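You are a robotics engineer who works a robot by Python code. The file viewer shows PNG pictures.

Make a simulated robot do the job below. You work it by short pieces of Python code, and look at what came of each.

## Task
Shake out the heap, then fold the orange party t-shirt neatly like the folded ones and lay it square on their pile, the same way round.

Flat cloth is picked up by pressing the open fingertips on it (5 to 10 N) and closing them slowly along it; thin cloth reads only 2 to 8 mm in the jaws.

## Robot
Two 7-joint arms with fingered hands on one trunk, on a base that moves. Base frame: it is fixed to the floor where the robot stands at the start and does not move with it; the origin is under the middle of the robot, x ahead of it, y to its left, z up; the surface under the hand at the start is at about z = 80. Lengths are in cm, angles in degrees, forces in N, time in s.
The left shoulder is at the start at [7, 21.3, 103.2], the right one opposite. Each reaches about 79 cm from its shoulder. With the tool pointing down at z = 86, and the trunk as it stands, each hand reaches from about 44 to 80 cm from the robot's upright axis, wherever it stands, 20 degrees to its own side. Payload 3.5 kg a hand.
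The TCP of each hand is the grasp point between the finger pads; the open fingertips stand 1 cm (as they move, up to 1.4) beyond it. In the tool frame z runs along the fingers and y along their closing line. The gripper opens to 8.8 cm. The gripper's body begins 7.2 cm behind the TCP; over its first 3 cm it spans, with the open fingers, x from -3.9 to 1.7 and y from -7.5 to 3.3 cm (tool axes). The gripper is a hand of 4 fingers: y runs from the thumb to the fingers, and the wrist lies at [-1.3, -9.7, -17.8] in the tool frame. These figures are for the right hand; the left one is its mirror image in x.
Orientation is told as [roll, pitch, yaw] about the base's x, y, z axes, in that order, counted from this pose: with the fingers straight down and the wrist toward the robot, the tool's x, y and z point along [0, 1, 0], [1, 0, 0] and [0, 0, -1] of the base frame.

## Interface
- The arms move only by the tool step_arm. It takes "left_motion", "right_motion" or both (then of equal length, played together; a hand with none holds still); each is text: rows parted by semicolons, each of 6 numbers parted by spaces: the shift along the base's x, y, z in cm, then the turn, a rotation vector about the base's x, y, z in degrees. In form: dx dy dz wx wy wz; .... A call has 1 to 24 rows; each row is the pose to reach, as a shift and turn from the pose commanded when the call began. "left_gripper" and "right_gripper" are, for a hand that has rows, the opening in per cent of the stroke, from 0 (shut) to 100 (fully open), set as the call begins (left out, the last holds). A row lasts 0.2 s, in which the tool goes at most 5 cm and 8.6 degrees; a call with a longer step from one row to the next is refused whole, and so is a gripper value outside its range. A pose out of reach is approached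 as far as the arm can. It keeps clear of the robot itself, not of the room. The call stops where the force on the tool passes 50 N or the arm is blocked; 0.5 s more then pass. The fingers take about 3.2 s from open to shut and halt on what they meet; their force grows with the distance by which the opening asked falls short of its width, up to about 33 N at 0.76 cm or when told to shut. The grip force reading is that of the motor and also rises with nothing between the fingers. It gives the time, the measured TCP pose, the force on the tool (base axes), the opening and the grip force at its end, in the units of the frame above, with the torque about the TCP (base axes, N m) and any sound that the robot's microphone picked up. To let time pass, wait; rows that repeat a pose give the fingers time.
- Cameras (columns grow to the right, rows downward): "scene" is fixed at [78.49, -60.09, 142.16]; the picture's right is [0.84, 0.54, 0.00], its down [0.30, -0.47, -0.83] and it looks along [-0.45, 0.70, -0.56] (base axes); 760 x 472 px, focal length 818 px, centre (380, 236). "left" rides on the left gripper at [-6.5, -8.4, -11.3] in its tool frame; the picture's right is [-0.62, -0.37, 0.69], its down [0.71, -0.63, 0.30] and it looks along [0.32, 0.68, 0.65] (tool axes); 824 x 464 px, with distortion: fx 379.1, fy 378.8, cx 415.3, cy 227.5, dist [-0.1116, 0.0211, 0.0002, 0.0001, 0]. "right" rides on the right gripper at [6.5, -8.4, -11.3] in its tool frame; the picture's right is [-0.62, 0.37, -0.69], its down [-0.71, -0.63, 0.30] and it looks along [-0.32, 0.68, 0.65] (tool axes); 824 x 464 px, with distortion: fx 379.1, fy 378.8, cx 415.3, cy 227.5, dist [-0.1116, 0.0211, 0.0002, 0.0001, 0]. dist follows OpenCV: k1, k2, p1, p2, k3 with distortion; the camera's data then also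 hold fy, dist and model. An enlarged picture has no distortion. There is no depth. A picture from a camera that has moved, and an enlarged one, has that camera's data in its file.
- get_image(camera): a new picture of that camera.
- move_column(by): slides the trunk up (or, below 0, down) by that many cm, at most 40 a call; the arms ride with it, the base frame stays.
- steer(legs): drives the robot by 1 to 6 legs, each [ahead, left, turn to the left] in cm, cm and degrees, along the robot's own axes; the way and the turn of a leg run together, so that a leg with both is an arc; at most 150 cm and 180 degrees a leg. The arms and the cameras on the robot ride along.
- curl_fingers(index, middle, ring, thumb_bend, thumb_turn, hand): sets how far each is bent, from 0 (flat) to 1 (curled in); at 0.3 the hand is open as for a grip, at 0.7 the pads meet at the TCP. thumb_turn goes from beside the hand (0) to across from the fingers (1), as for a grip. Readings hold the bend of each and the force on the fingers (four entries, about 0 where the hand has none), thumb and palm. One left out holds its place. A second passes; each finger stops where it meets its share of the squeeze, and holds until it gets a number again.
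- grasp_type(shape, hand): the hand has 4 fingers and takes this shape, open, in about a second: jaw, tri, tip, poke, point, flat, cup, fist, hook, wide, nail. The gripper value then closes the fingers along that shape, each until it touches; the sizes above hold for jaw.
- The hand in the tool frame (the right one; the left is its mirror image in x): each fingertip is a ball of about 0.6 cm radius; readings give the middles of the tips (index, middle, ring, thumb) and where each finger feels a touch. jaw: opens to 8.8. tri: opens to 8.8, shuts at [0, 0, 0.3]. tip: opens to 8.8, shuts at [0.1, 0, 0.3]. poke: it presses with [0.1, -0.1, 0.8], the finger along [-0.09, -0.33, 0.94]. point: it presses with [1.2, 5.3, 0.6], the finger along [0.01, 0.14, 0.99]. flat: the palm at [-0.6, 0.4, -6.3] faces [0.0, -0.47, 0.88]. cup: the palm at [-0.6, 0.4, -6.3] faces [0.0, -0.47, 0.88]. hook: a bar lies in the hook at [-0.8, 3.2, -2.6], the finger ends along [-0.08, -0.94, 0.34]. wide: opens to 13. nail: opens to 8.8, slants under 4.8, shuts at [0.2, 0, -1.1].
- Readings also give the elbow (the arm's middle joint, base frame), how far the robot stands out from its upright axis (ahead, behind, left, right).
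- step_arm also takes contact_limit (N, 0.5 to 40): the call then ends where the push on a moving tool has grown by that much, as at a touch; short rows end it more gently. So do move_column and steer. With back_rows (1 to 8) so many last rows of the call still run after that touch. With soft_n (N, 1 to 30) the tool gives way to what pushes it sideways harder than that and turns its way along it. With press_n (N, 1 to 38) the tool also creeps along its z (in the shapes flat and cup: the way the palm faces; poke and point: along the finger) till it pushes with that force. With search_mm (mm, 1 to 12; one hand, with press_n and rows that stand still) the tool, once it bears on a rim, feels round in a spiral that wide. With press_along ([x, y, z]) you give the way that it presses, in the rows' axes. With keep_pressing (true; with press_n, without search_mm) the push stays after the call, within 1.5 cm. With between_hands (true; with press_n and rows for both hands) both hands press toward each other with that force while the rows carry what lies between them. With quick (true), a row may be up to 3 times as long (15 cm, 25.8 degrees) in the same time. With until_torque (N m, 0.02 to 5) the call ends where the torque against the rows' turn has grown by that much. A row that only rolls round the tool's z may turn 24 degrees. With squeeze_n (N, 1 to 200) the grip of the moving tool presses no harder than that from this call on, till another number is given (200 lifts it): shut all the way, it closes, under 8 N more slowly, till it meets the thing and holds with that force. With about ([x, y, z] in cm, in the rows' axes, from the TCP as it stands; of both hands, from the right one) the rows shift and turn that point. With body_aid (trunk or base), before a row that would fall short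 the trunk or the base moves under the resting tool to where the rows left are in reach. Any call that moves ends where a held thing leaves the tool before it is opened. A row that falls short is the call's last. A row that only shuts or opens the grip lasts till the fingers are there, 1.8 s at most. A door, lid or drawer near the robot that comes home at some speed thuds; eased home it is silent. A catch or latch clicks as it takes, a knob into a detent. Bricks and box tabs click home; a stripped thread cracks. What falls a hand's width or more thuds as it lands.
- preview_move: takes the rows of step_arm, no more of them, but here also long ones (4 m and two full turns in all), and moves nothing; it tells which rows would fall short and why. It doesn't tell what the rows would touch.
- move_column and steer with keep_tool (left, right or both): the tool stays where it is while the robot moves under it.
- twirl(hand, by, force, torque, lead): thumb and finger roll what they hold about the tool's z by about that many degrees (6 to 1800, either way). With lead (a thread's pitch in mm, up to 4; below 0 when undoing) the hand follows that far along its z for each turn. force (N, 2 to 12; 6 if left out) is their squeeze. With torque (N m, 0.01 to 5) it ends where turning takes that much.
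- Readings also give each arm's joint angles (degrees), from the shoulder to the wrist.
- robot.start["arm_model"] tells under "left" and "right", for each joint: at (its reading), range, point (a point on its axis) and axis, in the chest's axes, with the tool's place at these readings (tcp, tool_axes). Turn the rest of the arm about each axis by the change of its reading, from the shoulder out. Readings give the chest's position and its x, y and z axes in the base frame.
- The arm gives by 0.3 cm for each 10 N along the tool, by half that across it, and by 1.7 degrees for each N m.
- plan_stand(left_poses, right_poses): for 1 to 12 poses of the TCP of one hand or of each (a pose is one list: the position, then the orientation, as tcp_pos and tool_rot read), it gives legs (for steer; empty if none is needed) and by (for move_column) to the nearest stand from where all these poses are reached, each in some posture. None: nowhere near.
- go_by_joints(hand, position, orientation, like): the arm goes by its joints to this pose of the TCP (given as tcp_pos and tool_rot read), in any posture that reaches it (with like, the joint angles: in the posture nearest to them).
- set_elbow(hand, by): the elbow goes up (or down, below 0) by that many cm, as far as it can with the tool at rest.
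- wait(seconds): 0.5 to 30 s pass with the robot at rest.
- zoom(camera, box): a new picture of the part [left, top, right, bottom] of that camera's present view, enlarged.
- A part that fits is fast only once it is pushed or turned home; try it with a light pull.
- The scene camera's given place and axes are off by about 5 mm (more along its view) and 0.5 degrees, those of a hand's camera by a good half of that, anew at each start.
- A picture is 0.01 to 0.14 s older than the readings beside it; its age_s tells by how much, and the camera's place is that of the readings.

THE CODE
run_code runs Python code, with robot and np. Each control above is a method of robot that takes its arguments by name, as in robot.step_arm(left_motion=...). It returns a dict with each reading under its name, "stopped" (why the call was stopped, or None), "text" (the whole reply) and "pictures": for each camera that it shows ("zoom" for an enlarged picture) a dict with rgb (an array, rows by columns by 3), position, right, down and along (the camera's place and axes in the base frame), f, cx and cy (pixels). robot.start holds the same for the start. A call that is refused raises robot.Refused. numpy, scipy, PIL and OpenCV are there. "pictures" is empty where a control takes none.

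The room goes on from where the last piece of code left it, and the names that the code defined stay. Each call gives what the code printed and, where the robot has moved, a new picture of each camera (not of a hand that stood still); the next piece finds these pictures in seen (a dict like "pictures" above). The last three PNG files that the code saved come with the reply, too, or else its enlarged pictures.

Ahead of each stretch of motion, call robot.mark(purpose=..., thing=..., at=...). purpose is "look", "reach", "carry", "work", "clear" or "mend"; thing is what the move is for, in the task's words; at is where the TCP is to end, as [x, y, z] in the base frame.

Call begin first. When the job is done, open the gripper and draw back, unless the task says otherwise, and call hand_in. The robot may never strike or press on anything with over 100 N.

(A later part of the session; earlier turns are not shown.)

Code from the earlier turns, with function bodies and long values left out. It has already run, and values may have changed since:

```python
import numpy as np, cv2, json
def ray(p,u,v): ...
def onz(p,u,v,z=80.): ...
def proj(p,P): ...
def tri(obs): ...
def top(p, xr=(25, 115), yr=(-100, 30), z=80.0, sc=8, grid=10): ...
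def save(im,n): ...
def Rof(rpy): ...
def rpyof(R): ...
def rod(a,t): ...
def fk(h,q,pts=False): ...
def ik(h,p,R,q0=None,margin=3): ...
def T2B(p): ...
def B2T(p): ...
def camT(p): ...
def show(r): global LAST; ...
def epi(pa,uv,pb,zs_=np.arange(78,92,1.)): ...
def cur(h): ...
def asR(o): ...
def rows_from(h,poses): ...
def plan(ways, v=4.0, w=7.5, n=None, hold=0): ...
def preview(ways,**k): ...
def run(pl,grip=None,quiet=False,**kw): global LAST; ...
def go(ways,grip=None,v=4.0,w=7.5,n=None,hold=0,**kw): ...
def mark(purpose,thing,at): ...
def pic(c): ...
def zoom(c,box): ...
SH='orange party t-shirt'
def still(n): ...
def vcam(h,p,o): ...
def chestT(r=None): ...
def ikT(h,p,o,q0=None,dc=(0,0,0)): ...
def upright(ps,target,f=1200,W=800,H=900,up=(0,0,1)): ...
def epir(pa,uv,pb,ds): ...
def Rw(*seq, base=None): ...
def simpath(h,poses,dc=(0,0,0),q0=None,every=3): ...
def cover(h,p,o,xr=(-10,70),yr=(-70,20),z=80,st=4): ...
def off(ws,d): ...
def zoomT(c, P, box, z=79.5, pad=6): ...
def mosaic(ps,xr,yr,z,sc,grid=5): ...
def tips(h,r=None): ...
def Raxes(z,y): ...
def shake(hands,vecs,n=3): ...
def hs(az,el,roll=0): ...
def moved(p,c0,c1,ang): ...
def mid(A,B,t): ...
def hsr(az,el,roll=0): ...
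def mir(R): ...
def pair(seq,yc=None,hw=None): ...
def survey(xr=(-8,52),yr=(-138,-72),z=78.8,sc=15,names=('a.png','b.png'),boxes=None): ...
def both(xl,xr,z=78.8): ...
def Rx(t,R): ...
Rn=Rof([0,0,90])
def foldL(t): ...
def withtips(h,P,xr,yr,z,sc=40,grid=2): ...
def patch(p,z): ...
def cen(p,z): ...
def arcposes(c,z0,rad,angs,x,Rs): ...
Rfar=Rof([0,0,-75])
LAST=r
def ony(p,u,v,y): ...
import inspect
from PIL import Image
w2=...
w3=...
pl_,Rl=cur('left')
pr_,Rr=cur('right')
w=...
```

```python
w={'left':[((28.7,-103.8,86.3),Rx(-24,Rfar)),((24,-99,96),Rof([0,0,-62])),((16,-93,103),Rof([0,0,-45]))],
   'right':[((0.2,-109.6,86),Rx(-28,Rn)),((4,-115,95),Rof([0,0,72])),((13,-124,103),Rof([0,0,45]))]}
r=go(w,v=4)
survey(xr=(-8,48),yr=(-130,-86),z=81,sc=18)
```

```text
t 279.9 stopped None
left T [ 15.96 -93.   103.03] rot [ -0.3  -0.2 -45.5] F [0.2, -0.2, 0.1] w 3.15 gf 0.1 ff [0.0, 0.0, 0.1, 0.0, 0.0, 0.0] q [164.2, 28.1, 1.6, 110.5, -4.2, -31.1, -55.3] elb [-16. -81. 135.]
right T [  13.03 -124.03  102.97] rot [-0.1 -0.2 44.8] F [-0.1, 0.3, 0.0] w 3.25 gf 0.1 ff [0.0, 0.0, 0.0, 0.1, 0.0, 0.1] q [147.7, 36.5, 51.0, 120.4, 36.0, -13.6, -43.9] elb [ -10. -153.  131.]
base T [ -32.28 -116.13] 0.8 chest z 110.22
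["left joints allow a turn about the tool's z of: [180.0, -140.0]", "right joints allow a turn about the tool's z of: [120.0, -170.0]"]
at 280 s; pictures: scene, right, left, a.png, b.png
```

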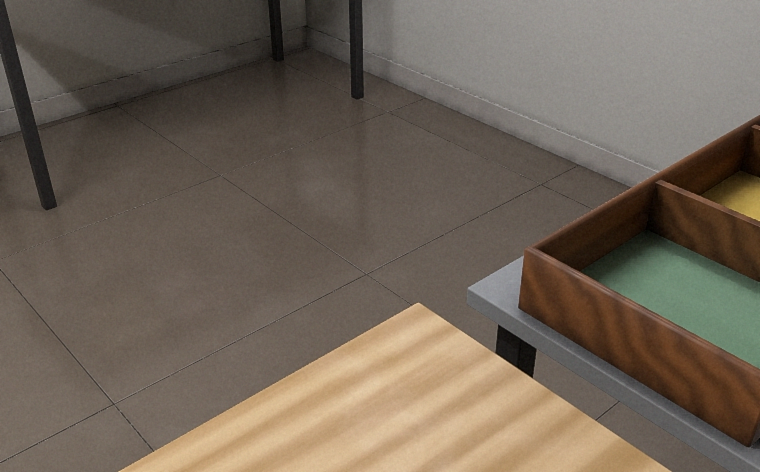

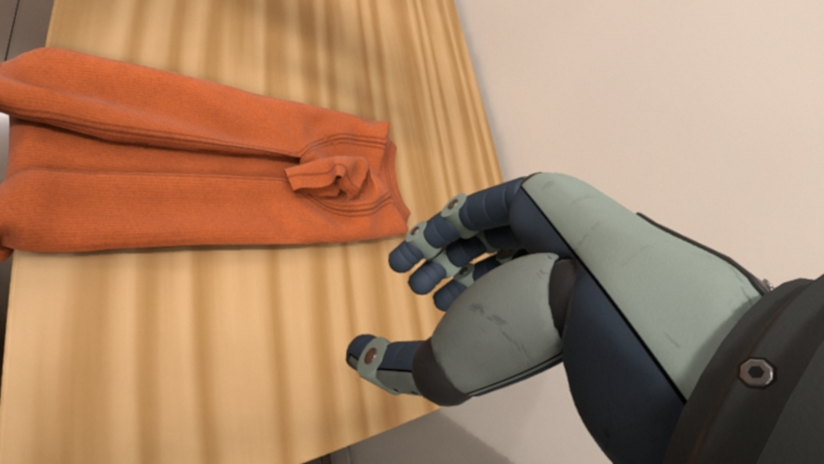

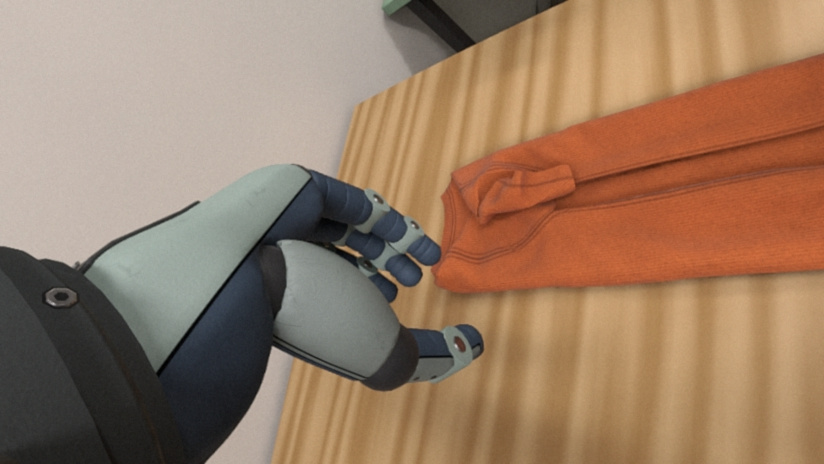

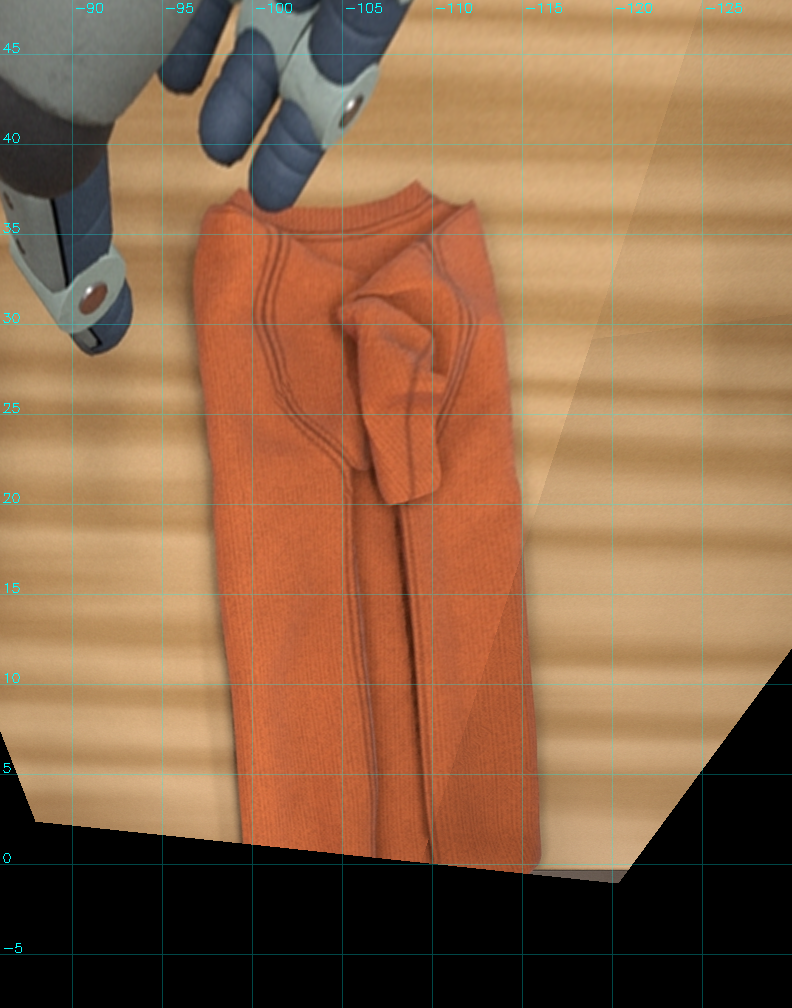

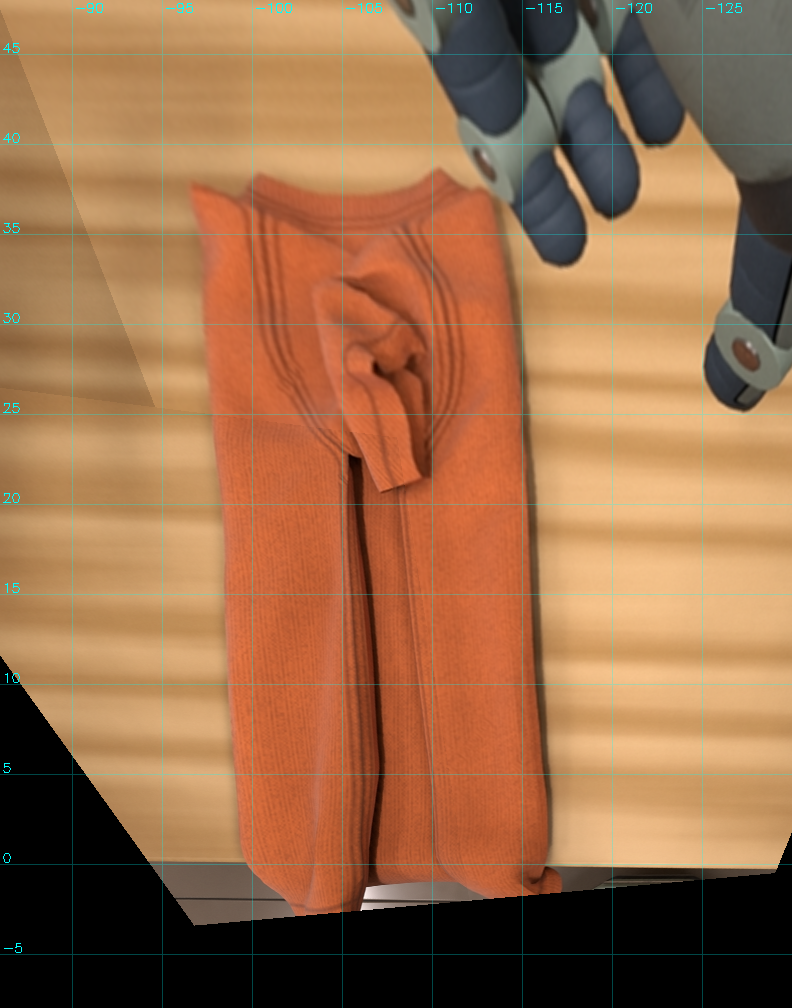

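```python
zl=robot.zoom(camera='left',box=[420,140,620,290])['pictures']['zoom']
zr=robot.zoom(camera='right',box=[240,110,440,260])['pictures']['zoom']
zh=robot.zoom(camera='right',box=[0,30,200,280])['pictures']['zoom']
Image.fromarray(zl['rgb']).save('a.png'); Image.fromarray(zr['rgb']).save('b.png'); Image.fromarray(zh['rgb']).save('c.png')
print(zl['rgb'].shape, zr['rgb'].shape)
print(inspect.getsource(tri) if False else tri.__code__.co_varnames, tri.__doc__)
import dis
print(camT(zl)); print(camT(zr))
```

```text
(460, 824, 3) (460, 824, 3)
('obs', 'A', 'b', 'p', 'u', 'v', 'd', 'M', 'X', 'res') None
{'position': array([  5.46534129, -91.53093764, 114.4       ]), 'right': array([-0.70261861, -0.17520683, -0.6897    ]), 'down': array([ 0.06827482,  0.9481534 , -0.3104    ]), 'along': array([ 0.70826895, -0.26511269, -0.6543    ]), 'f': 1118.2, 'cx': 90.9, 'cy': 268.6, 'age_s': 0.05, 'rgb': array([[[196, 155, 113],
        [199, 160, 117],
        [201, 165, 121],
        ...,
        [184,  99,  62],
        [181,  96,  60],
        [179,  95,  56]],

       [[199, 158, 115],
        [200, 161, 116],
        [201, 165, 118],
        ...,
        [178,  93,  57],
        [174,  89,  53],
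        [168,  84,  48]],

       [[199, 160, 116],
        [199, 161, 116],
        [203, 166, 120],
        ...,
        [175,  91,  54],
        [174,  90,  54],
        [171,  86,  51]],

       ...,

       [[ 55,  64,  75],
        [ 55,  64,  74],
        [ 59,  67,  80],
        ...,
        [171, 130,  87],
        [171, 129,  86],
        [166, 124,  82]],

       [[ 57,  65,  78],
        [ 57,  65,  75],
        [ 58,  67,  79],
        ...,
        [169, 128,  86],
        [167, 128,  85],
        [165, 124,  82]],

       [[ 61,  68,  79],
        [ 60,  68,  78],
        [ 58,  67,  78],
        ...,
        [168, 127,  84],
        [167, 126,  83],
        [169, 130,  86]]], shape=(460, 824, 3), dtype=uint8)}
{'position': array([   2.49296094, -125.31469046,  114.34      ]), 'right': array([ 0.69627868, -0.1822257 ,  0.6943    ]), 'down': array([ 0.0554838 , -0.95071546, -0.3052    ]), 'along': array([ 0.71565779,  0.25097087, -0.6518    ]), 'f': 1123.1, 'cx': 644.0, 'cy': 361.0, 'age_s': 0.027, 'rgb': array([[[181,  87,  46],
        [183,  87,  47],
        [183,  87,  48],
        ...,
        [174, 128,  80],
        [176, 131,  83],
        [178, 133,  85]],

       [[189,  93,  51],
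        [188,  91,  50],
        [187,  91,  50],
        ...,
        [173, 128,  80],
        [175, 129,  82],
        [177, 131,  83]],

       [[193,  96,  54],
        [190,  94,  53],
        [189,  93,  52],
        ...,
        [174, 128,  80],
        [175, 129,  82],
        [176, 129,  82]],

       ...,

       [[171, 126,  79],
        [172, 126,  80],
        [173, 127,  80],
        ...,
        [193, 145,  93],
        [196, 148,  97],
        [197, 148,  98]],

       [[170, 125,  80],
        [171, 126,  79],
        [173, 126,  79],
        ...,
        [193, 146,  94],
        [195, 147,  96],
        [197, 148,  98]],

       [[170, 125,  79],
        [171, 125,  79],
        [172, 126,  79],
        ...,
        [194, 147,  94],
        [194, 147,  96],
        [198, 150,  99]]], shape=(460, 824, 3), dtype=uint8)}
at 280 s; pictures: a.png, b.png, c.png
```

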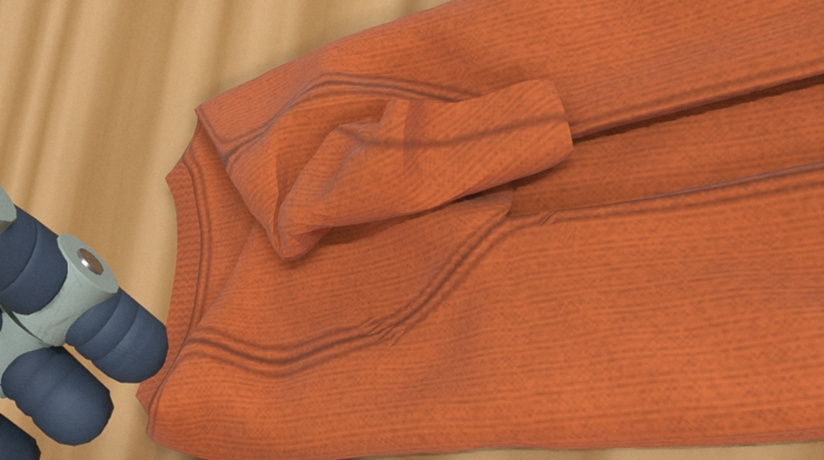

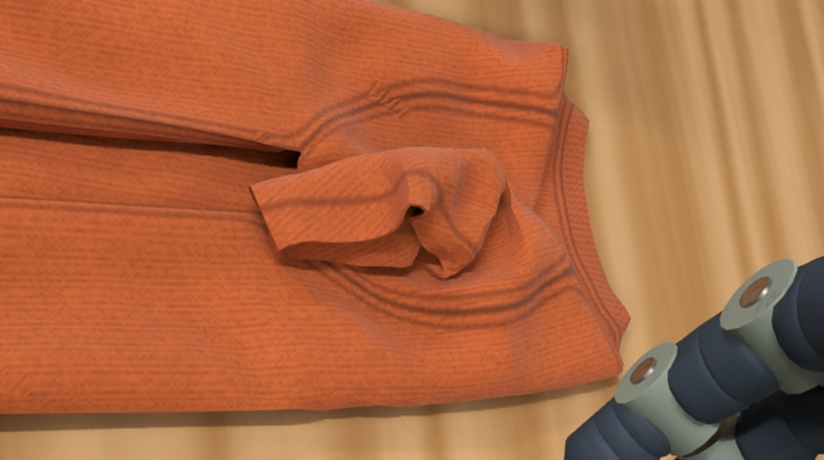

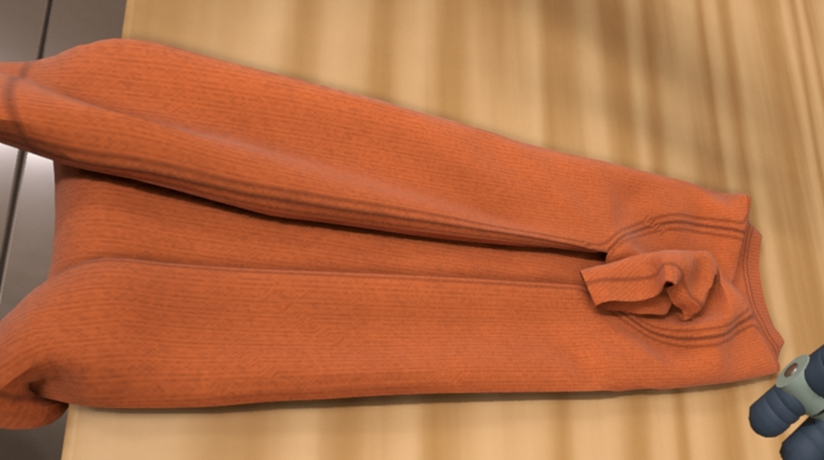

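```python
Zl,Zr=camT(zl),camT(zr)
def t2(a,b,A=None,B=None):
    A=A or Zl; B=B or Zr
    out=tri([(A,*a),(B,*b)])
    return out
for n,a,b in [('crease near',(573,150),(251,186)),('cuff near',(553,82),(279,250)),('peak',(397,99),(418,205)),('cuff far',(343,124),(447,277)),('crease far',(287,258),(492,150)),
              ('R shoulder',(199,106),(621,375)),('R collar',(166,179),(629,319)),('L shoulder',(148,435),(567,47)),('L collar',(136,392),(589,121)),('L armpit',(511,215),(298,152))]:
    print(n,t2(a,b))
```

```text
crease near (array([  20.07282491, -107.42577449,   81.51423165]), [np.float64(0.33006548343430536), np.float64(0.3300654834342995)])
cuff near (array([  20.72076736, -109.83779915,   81.81639011]), [np.float64(0.3027207758563357), np.float64(0.30272077585632706)])
peak (array([  24.68598229, -108.72892443,   84.62718609]), [np.float64(0.2638672133082479), np.float64(0.2638672133082492)])
cuff far (array([  28.47774584, -109.77422673,   81.44421062]), [np.float64(0.1263574155276682), np.float64(0.1263574155276617)])
crease far (array([  30.29326881, -104.34147136,   82.33709708]), [np.float64(0.45376772266766974), np.float64(0.45376772266767085)])
R shoulder (array([  37.85187385, -112.97786498,   80.15657741]), [np.float64(0.3264565353464967), np.float64(0.3264565353464908)])
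R collar (array([  39.77208171, -109.89955069,   79.50810408]), [np.float64(0.32764365090981395), np.float64(0.32764365090982617)])
L shoulder (array([ 36.34679191, -97.52400411,  81.81814559]), [np.float64(0.4814541885540737), np.float64(0.4814541885540395)])
L collar (array([ 39.19213708, -99.71736919,  79.80961054]), [np.float64(0.38546745114591124), np.float64(0.3854674511459132)])
L armpit (array([  22.1731422 , -105.54979139,   81.19631797]), [np.float64(0.37061248108505845), np.float64(0.3706124810850696)])
at 280 s; pictures: none, as the robot has not moved
```

```python
Rs=Rx(18,Rfar)
w={'left':[((21,-103,95),Rx(8,Rof([0,0,-64]))),((23.5,-109.3,87.2),Rs)]}
preview(w)
mark('reach',SH,(23.7,-108.8,83.3))
r=go(w,grip={'left':55},v=4)
print(np.round(tips('left'),2))
zl=robot.zoom(camera='left',box=[330,170,690,400])['pictures']['zoom']
zr=robot.zoom(camera='right',box=[220,70,460,250])['pictures']['zoom']
Image.fromarray(zl['rgb']).save('a.png'); Image.fromarray(zr['rgb']).save('b.png')
```

```text
8 rows: every row is in reach
left fingertips at the last pose, as now bent (base frame): [[30.7, -103.9, 86.2], [32.1, -103.9, 86.4], [33.4, -104.1, 86.8], [31.2, -99.6, 87.7]]
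t 282.7 stopped None
left T [  23.57 -109.21   87.19] rot [  4.9  17.5 -74. ] F [-0.7, -0.3, -0.1] w 4.72 gf 0.2 ff [0.0, 0.0, 0.0, 0.1, 0.0, 0.1] q [125.5, -3.5, 15.6, 79.8, -6.1, -33.7, -62.5] elb [ -0. -97. 125.]
right T [  13.02 -124.11  102.97] rot [ 0.  -0.2 44.8] F [0.1, 0.3, 0.1] w 3.25 gf 0.0 ff [0.1, 0.0, 0.0, 0.0, 0.0, 0.0] q [147.9, 36.6, 51.1, 120.6, 36.0, -13.6, -43.8] elb [ -10. -153.  131.]
base T [ -32.28 -116.13] 0.8 chest z 110.22
["left joints allow a turn about the tool's z of: [60.0, -70.0]"]
[[  23.96 -111.92   85.91]
 [  25.23 -111.54   86.04]
 [  26.61 -111.44   86.47]
 [  22.71 -106.34   87.91]]
at 283 s; pictures: scene, left, a.png, b.png
```

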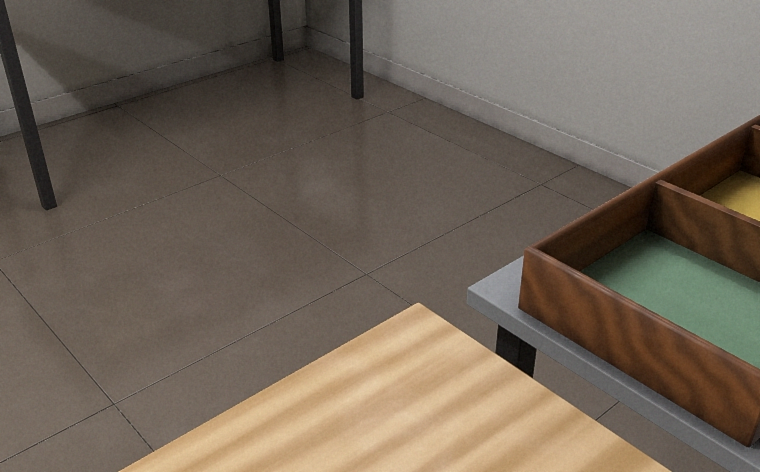

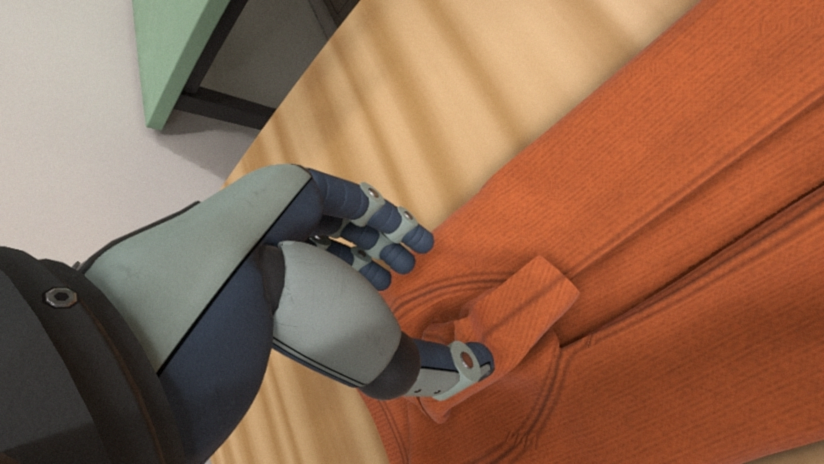

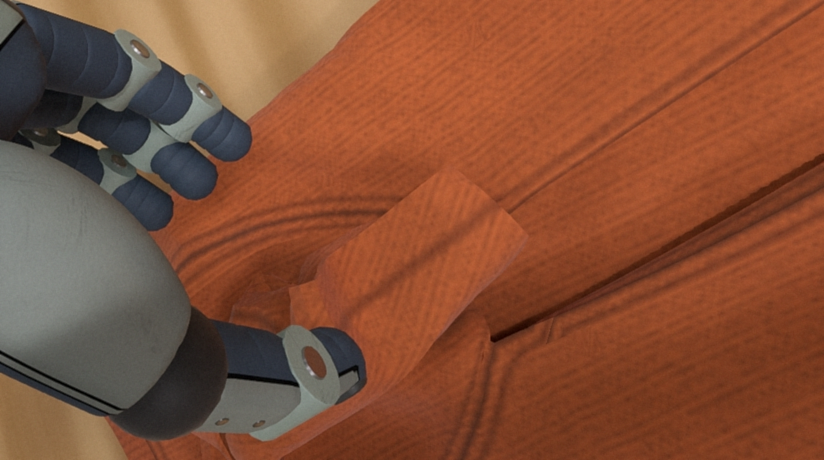

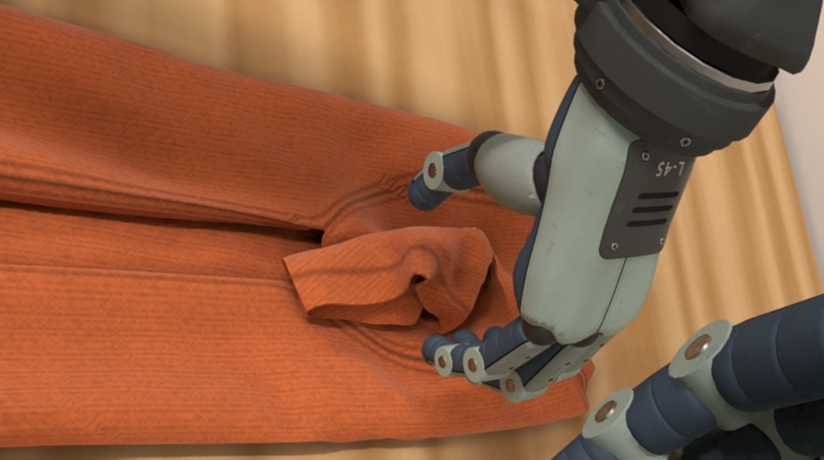

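```python
Zl,Zr=camT(zl),camT(zr)
for n,a,b in [('crease near',(528,238),(283,257)),('cuff near',(446,166),(308,319)),('peak',(291,286),(421,277)),('L armpit',(491,342),(322,232))]:
    print(n,t2(a,b))
for z in (81.5,82,82.5): print(z,onz(Zr,415,325,z),onz(Zr,360,320,z),onz(Zr,445,335,z))
```

```text
crease near (array([  20.23736701, -107.07209812,   81.24289542]), [np.float64(0.3445655088398363), np.float64(0.344565508839836)])
cuff near (array([  21.24487063, -109.65979732,   80.89341572]), [np.float64(0.3607713391777168), np.float64(0.3607713391777242)])
peak (array([  25.41712415, -108.39570182,   83.82179562]), [np.float64(0.17100197847871418), np.float64(0.17100197847869872)])
L armpit (array([  22.65825184, -105.10347424,   80.54215475]), [np.float64(0.31692309048529765), np.float64(0.31692309048529405)])
81.5 [  26.65852491 -109.62268419   81.5       ] [  23.77406036 -109.74756467   81.5       ] [  28.29709826 -109.92805842   81.5       ]
82 [  26.29032962 -109.86330605   82.        ] [  23.44979539 -109.9862846    82.        ] [  27.90394754 -110.16402944   82.        ]
82.5 [  25.92213434 -110.10392791   82.5       ] [  23.12553042 -110.22500454   82.5       ] [  27.51079683 -110.40000046   82.5       ]
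at 283 s; pictures: none, as the robot has not moved
```

```python
r=go({'left':[((23.8,-108.9,83.15),Rs)]},v=2.5,quiet=True)
mark('work',SH,(23.7,-108.0,82.8))
r=go({'left':[((23.7,-108.0,82.8),Rs)]},grip={'left':0},n=6,hold=3)
print(r['left_fingertips'])
zl=robot.zoom(camera='left',box=[330,170,690,400])['pictures']['zoom']
zr=robot.zoom(camera='right',box=[220,70,460,250])['pictures']['zoom']
Image.fromarray(zl['rgb']).save('a.png'); Image.fromarray(zr['rgb']).save('b.png')
```

```text
["left joints allow a turn about the tool's z of: [50.0, -80.0]"]
t 286.0 stopped None
left T [  23.65 -107.97   82.85] rot [  5.2  17.1 -74.5] F [-0.5, 0.0, 0.0] w 0.0 gf 21.9 ff [0.0, 0.1, 0.0, 0.0, 0.0, 0.1] q [120.0, -2.9, 13.4, 79.1, -7.5, -29.2, -65.2] elb [  1. -97. 122.]
right T [  13.02 -124.11  102.97] rot [-0.1 -0.2 44.8] F [0.1, 0.3, 0.1] w 3.25 gf 0.1 ff [0.1, 0.0, 0.0, 0.0, 0.0, 0.1] q [147.9, 36.6, 51.1, 120.6, 36.0, -13.6, -43.8] elb [ -10. -153.  131.]
base T [ -32.28 -116.13] 0.8 chest z 110.22
["left joints allow a turn about the tool's z of: [60.0, -80.0]"]
[[-0.5, 0.19, 0.3], [1.0, 0.03, 0.54], [2.26, -0.14, 0.1], [0.02, -0.97, 0.39]]
at 287 s; pictures: scene, left, a.png, b.png
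```

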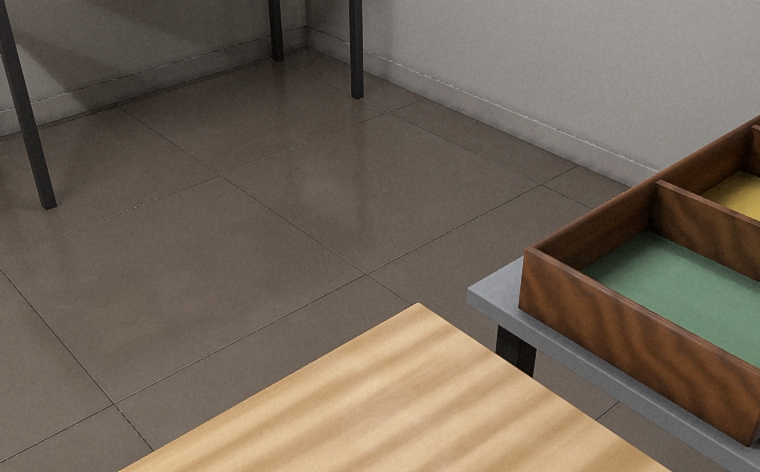

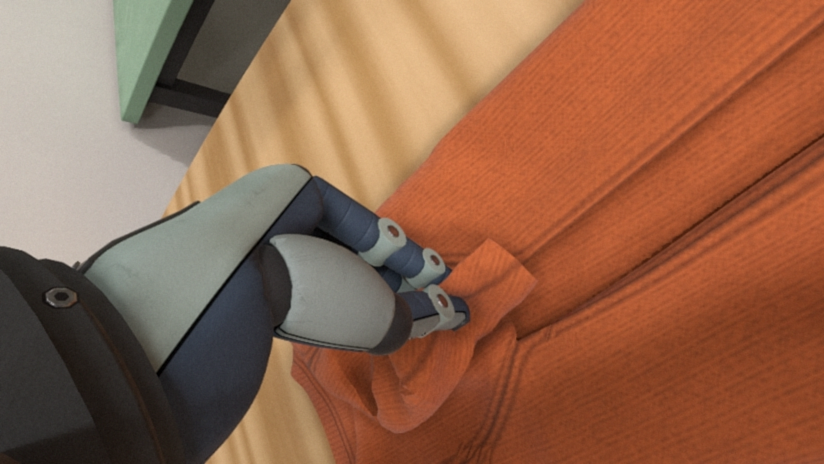

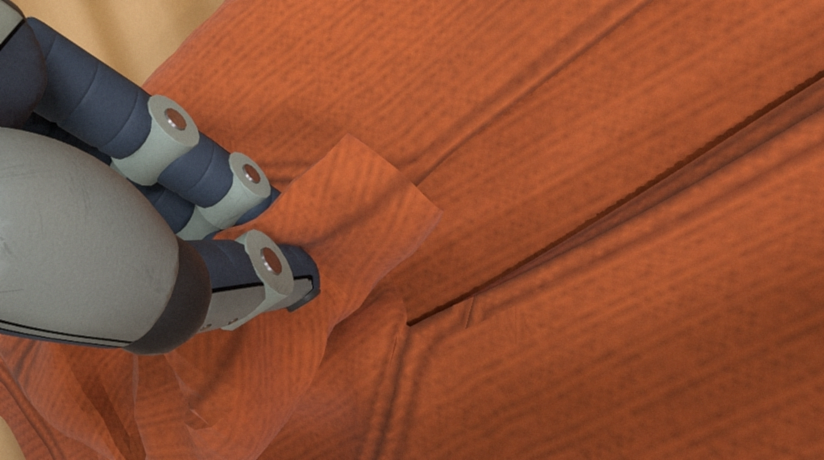

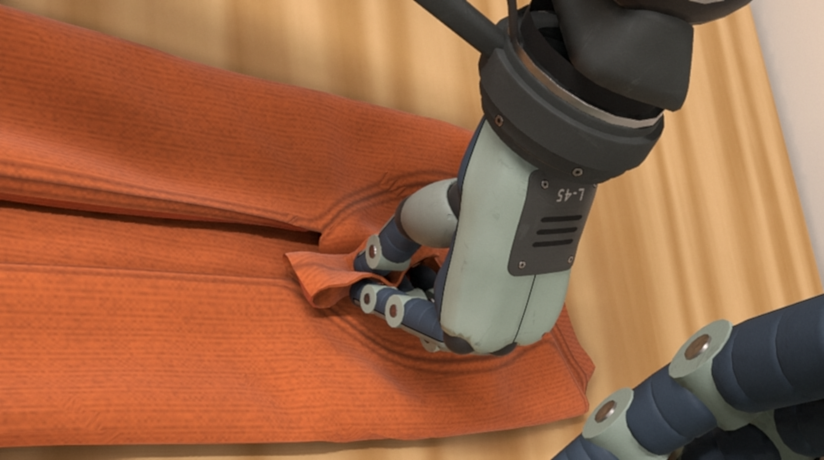

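```python
mark('work',SH,(22.8,-103,83))
w={'left':[((23.4,-106.6,84.3),Rx(2,Rfar)),((23.0,-104.5,84.2),Rx(-14,Rfar)),((22.8,-103.0,83.1),Rx(-28,Rfar))]}
preview(w)
r=go(w,v=2.5)
zl=robot.zoom(camera='left',box=[330,170,690,400])['pictures']['zoom']
zr=robot.zoom(camera='right',box=[220,70,460,250])['pictures']['zoom']
Image.fromarray(zl['rgb']).save('a.png'); Image.fromarray(zr['rgb']).save('b.png')
```

```text
8 rows: every row is in reach
left fingertips at the last pose, as now bent (base frame): [[31.5, -95.9, 82.9], [33.0, -95.7, 82.6], [34.4, -95.7, 82.6], [32.0, -95.0, 82.4]]
t 288.7 stopped None
left T [  22.82 -102.93   83.1 ] rot [ -8.2 -27.1 -73. ] F [-0.1, 0.1, 0.0] w 0.0 gf 33.0 ff [0.0, 0.1, 0.1, 0.0, 0.0, 0.1] q [98.4, 32.4, 27.1, 69.9, -41.5, -40.4, -71.4] elb [ -0. -80. 111.]
right T [  13.04 -124.02  102.98] rot [-0.1 -0.2 44.8] F [0.1, 0.1, 0.3] w 3.25 gf 0.0 ff [0.0, 0.0, 0.0, 0.0, 0.0, 0.0] q [147.9, 36.6, 51.1, 120.6, 36.0, -13.6, -43.8] elb [ -10. -153.  131.]
base T [ -32.28 -116.13] 0.8 chest z 110.23
["left joints allow a turn about the tool's z of: [70.0, -250.0]"]
at 289 s; pictures: scene, left, a.png, b.png
```

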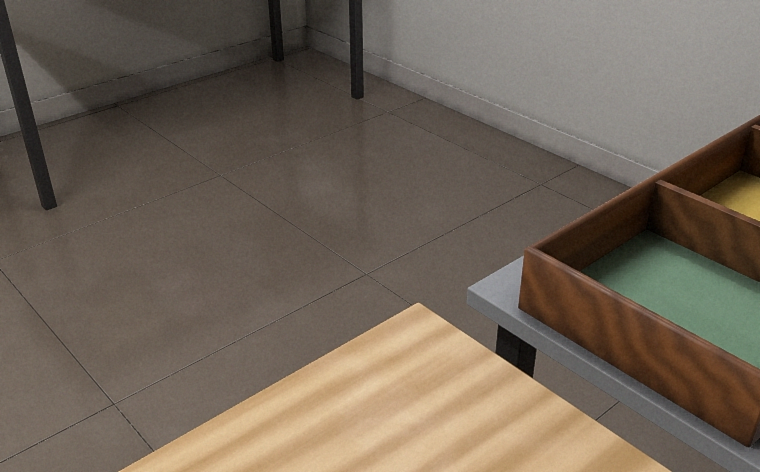

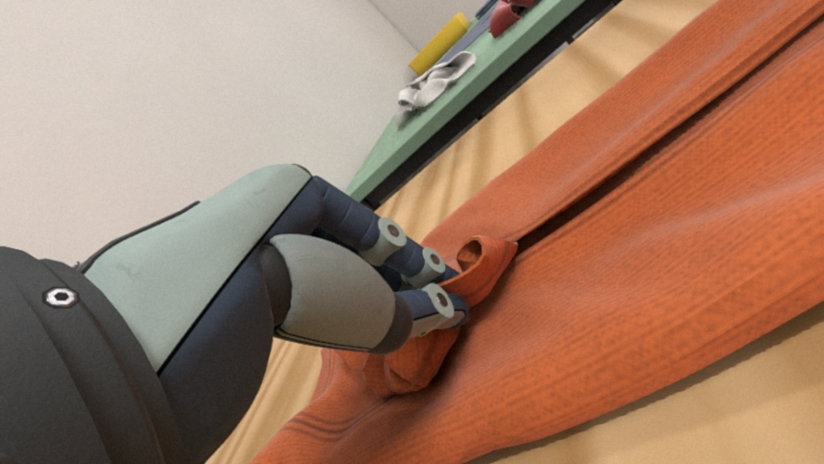

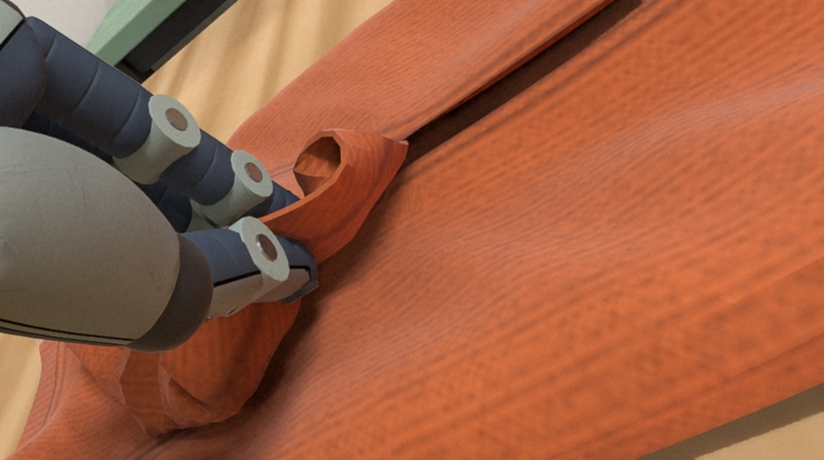

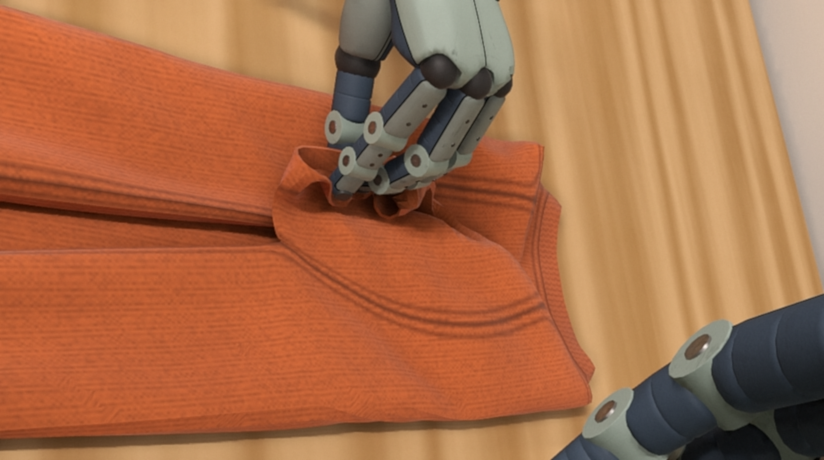

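```python
mark('work',SH,(22.3,-98.5,83.5))
w={'left':[((22.6,-102.0,83.1),Rx(-18,Rfar))]}
r=go(w,grip={'left':30},n=3,hold=1,quiet=True)
w={'left':[((22.2,-99.8,83.0),Rx(-5,Rfar)),((21.8,-97.8,83.3),Rx(0,Rfar)),((21,-95.5,87.5),Rx(0,Rfar))]}
r=go(w,v=2.5)
zl=robot.zoom(camera='left',box=[330,100,690,330])['pictures']['zoom']
zr=robot.zoom(camera='right',box=[220,70,460,250])['pictures']['zoom']
Image.fromarray(zl['rgb']).save('a.png'); Image.fromarray(zr['rgb']).save('b.png')
```

```text
["left joints allow a turn about the tool's z of: [160.0, -270.0]"]
t 292.9 stopped None
left T [ 20.91 -95.47  87.51] rot [  0.   -0.2 -75.1] F [-0.3, -0.2, 0.1] w 2.76 gf 0.0 ff [0.0, 0.0, 0.0, 0.1, 0.0, 0.0] q [127.2, 24.5, 6.0, 87.8, -22.4, -36.9, -78.3] elb [ -3. -82. 124.]
right T [  13.05 -124.01  102.97] rot [-0.1 -0.2 44.8] F [0.4, 0.1, 0.2] w 3.25 gf 0.0 ff [0.0, 0.0, 0.1, 0.1, 0.0, 0.1] q [147.7, 36.5, 51.0, 120.6, 35.9, -13.5, -43.8] elb [ -10. -153.  131.]
base T [ -32.28 -116.13] 0.8 chest z 110.29
["left joints allow a turn about the tool's z of: [150.0, -310.0]"]
at 293 s; pictures: scene, left, a.png, b.png
```

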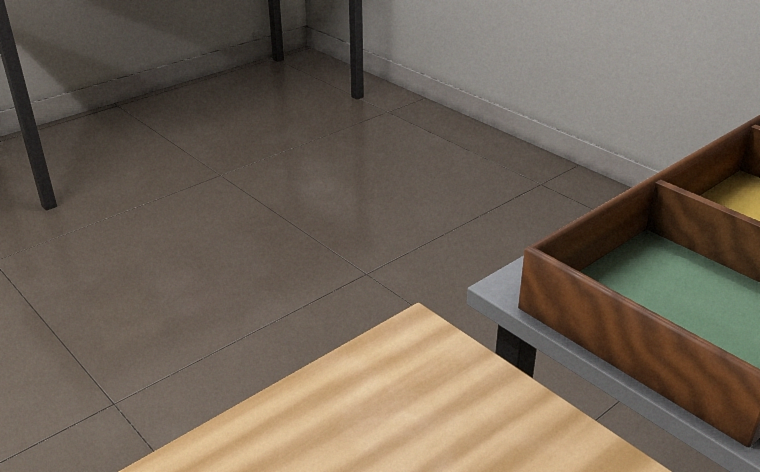

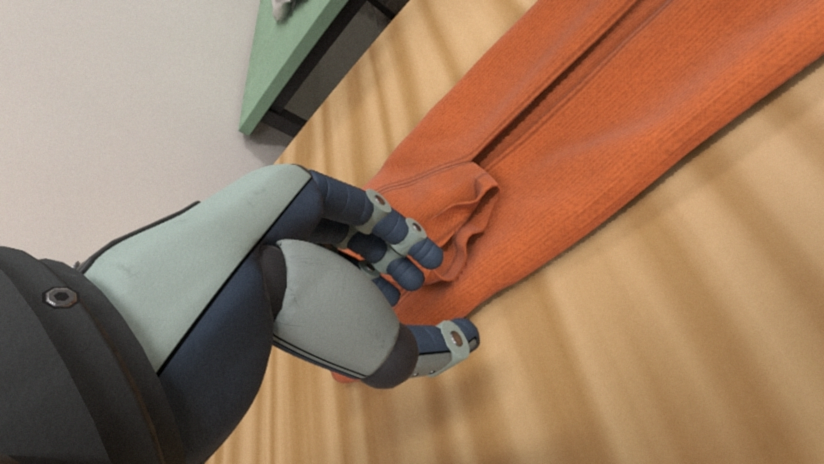

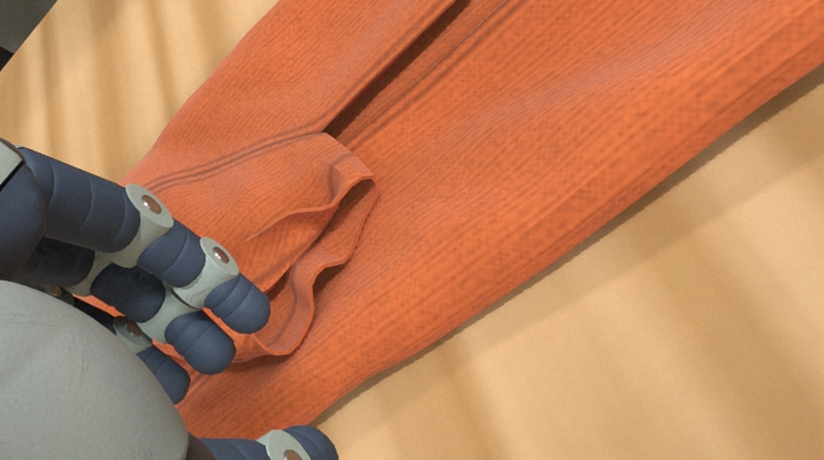

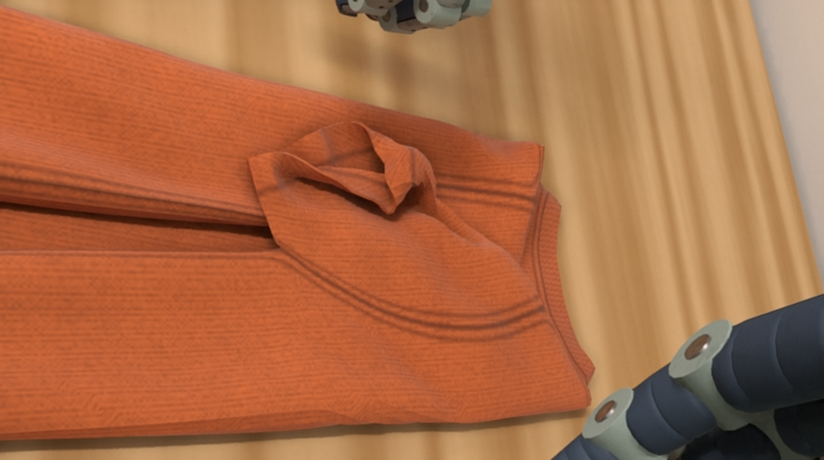

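```python
am=robot.start['arm_model']
for h in ['right']:
    print({k:(v if k!='joints' else None) for k,v in am[h].items()} if isinstance(am[h],dict) else am[h])
    if isinstance(am[h],dict) and 'joints' in am[h]:
        for j in am[h]['joints']: print(j)
import dis
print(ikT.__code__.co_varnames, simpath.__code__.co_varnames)
print(ikT('right',(0,-122,80),[0,-60,20]))
print(np.round(hs(20,30,0),2)); print(np.round(hsr(20,30,0),2))
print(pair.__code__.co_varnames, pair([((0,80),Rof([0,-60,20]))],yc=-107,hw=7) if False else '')
dis.dis(pair)
```

```text
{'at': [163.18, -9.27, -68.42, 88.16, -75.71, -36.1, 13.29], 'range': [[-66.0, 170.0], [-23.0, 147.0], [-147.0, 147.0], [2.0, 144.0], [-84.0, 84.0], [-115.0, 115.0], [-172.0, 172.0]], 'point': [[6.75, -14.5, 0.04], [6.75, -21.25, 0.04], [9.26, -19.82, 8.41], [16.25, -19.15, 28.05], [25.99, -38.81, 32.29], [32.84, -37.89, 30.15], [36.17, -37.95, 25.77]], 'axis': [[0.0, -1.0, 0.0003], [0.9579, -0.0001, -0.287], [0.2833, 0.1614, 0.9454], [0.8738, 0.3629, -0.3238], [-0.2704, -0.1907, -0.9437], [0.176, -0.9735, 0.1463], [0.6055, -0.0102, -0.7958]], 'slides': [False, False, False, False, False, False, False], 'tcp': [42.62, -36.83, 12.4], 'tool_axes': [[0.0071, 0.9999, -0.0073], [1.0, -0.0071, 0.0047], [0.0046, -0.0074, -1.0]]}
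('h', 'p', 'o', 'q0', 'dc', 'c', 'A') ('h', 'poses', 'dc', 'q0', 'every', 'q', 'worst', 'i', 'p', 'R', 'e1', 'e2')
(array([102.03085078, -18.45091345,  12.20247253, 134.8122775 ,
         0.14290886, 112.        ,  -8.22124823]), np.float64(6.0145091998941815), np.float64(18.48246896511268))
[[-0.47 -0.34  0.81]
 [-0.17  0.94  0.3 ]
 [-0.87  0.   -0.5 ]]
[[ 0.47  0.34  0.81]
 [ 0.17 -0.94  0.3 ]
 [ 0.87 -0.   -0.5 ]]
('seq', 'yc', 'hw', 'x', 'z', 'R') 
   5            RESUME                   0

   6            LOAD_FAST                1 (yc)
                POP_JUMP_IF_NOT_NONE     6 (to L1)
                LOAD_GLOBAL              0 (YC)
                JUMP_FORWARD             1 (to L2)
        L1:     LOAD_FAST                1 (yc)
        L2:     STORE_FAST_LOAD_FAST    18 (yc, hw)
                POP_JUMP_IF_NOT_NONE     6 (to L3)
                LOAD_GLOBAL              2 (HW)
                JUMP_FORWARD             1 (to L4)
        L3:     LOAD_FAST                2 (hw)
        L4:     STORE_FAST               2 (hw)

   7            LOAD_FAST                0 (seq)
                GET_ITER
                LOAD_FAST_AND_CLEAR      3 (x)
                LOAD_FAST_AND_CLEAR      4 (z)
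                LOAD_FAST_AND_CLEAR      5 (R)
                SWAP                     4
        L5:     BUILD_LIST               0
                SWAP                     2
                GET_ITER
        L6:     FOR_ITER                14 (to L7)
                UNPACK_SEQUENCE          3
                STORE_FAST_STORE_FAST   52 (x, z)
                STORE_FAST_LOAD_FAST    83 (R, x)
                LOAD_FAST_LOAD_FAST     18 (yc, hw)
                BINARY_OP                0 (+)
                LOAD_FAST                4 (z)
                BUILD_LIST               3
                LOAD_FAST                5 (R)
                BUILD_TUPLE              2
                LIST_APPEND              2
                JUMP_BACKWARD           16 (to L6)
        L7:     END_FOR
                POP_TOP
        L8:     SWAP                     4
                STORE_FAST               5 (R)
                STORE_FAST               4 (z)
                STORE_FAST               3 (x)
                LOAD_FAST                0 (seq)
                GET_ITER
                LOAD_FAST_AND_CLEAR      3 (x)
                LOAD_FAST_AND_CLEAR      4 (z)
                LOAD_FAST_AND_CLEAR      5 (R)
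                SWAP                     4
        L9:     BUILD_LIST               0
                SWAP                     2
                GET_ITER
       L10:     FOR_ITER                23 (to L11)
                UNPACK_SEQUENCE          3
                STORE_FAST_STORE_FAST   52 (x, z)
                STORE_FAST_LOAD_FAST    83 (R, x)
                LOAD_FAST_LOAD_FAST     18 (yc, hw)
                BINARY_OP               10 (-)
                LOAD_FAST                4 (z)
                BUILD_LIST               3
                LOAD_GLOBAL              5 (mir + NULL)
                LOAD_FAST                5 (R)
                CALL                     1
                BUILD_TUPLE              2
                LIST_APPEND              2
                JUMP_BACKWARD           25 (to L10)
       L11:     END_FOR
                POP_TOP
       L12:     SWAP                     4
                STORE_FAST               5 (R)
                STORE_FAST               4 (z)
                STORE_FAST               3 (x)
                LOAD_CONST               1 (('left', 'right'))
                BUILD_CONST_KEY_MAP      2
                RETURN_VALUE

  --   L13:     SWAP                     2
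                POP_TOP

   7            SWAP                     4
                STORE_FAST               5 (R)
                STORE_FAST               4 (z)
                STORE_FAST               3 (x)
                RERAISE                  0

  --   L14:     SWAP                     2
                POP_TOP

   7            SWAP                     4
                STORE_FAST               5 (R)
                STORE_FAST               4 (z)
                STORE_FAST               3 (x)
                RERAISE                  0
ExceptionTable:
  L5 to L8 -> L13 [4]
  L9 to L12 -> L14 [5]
at 293 s; pictures: none, as the robot has not moved
```

```python
bx,by=-32.28,-116.13
seeds=[np.array(LAST['right_joint angles']),np.array([90,10,20,60,0,-30,-20.]),np.array([120,30,30,120,0,60,0.]),np.array([100,50,0,110,0,30,0.])]
def best(h,p,R,dc):
    o=[ikT(h,p,R,q0=s,dc=dc) for s in seeds]
    o.sort(key=lambda t:t[1]+t[2]*0.2)
    return o[0]
def RR(pitch,yaw,roll=0):  # right hand; roll<0..: see print
    return Rx(roll,Rof([0,pitch,yaw]))
print(np.round(RR(0,15,12),2))
for X in (-32,-28,-24):
  for cz in (110,104):
    dc=(X-bx,-105.5-by,cz-110.25)
    s=f'base {X} cz {cz}: '
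    for pitch in (0,15,25):
        q,e1,e2=best('right',(37,-111.5,81.2),RR(pitch,15,10),dc)
        s+=f' | p{pitch} e{e1:.1f},{e2:.1f} q4 {q[3]:.0f} q2 {q[1]:.0f}'
    print(s)
for X in (-40,-45,-50,-55):
  for cz in (110,104):
    dc=(X-bx,-107.5-by,cz-110.25)
    s=f'base {X} cz {cz}: '
    for pitch in (-50,-65,-80):
        q,e1,e2=best('right',(-1,-114,80.5),RR(pitch,20,0),dc)
        s+=f' | p{pitch} e{e1:.1f},{e2:.1f} {np.round(q)}'
    print(s)
```

```text
[[-0.26  0.97  0.  ]
 [ 0.94  0.25  0.21]
 [ 0.2   0.05 -0.98]]
base -32 cz 110:  | p0 e0.0,0.0 q4 56 q2 3 | p15 e0.0,0.0 q4 21 q2 -6 | p25 e1.9,3.4 q4 11 q2 -8
base -32 cz 104:  | p0 e0.0,0.0 q4 61 q2 3 | p15 e0.0,0.0 q4 31 q2 -4 | p25 e1.5,2.8 q4 11 q2 -8
base -28 cz 110:  | p0 e0.0,0.0 q4 73 q2 6 | p15 e0.0,0.0 q4 54 q2 -0 | p25 e0.0,0.0 q4 30 q2 -6
base -28 cz 104:  | p0 e0.0,0.0 q4 77 q2 6 | p15 e0.0,0.0 q4 58 q2 0 | p25 e0.0,0.0 q4 36 q2 -5
base -24 cz 110:  | p0 e0.0,0.0 q4 85 q2 20 | p15 e0.0,0.0 q4 71 q2 3 | p25 e0.0,0.0 q4 57 q2 -2
base -24 cz 104:  | p0 e0.0,0.0 q4 88 q2 21 | p15 e0.0,0.0 q4 74 q2 3 | p25 e0.0,0.0 q4 60 q2 -1
base -40 cz 110:  | p-50 e1.8,5.3 [103. -18.   8. 132.   0. 112.  -4.] | p-65 e0.0,0.0 [  20.   39.   78.  116.  -81.   -2. -162.] | p-80 e0.0,0.0 [  12.   33.   89.  100.  -81.  -22. -153.]
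base -40 cz 104:  | p-50 e1.2,3.8 [  39.   47.   67.  139.  -81.   23. -169.] | p-65 e4.4,13.5 [115. -17.  11. 138.   0. 112.  -3.] | p-80 e0.0,0.0 [  18.   38.   83.  117.  -81.  -16. -163.]
base -45 cz 110:  | p-50 e0.1,0.2 [101. -18.   4. 125.   1. 112.   0.] | p-65 e0.0,0.0 [  30.   38.   75.  109.  -81.    5. -154.] | p-80 e0.0,0.0 [  19.   31.   88.   93.  -81.  -16. -146.]
base -45 cz 104:  | p-50 e0.0,0.0 [110.  -4.  19. 135.  22. 110.   4.] | p-65 e0.0,0.0 [  36.   41.   74.  123.  -81.   10. -163.] | p-80 e0.0,0.0 [  26.   37.   83.  110.  -81.   -9. -156.]
base -50 cz 110:  | p-50 e0.0,0.0 [103. -15.   6. 118.  14. 103.  10.] | p-65 e0.0,0.0 [  41.   35.   69.  101.  -81.   12. -144.] | p-80 e0.0,0.0 [  27.   28.   86.   84.  -81.  -10. -138.]
base -50 cz 104:  | p-50 e0.0,0.0 [115. -12.  12. 127.  18. 100.  12.] | p-65 e0.0,0.0 [  47.   39.   69.  115.  -81.   18. -152.] | p-80 e0.0,0.0 [  35.   34.   81.  101.  -81.   -3. -147.]
base -55 cz 110:  | p-50 e0.0,0.0 [104. -19.  -0. 109.   9.  93.  14.] | p-65 e0.0,0.0 [ 93. -16.  -0. 100.   9. 110.  11.] | p-80 e0.0,0.0 [  34.   24.   82.   72.  -81.   -5. -128.]
base -55 cz 104:  | p-50 e0.0,0.0 [116. -20.   3. 118.  11.  91.  17.] | p-65 e0.0,0.0 [105. -15.   4. 111.  12. 109.  12.] | p-80 e0.0,0.0 [  43.   31.   77.   90.  -81.    3. -137.]
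at 293 s; pictures: none, as the robot has not moved
```

```python
mark('reach',SH,(36.5,-111.5,89))
th=np.radians(0.8); dX,dY=-28.0-bx,-106.0-by
r=robot.steer(legs=[[float(dX*np.cos(th)+dY*np.sin(th)),float(-dX*np.sin(th)+dY*np.cos(th)),0]]); show(r)
pR0=pic('right')
RgR=RR(12,17,10); RgL=mir(RgR)
w={'left':[((31,-92,90),mid(cur('left')[1],RgL,0.6)),((35.8,-98.0,88.5),RgL)],
   'right':[((28,-114,96),mid(cur('right')[1],RgR,0.6)),((36.8,-112.2,88.5),RgR)]}
preview(w)
```

```text
t 294.7 stopped None
left T [ 25.24 -85.34  87.55] rot [  0.   -0.2 -75.1] F [-0.3, -0.1, 0.0] w 2.76 gf 0.1 ff [0.0, 0.0, 0.0, 0.0, 0.0, 0.0] q [127.2, 24.4, 6.1, 87.8, -22.4, -37.0, -78.3] elb [  2. -72. 124.]
right T [  17.31 -113.85  102.98] rot [-0.1 -0.2 44.8] F [0.3, 0.4, -0.1] w 3.25 gf 0.1 ff [0.1, 0.1, 0.0, 0.0, 0.0, 0.1] q [147.8, 36.5, 51.0, 120.6, 36.0, -13.5, -43.8] elb [  -6. -143.  131.]
base T [ -28.17 -105.74] 0.9 chest z 110.31
10 rows: every row is in reach
left fingertips at the last pose, as now bent (base frame): [[47.3, -96.0, 87.9], [48.1, -94.8, 87.7], [48.9, -93.7, 87.8], [44.4, -93.3, 88.6]]
right fingertips at the last pose, as now bent (base frame): [[45.2, -107.6, 88.0], [45.2, -109.1, 87.7], [45.4, -110.5, 87.8], [40.9, -108.4, 88.6]]
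at 295 s; pictures: scene, right, left
```

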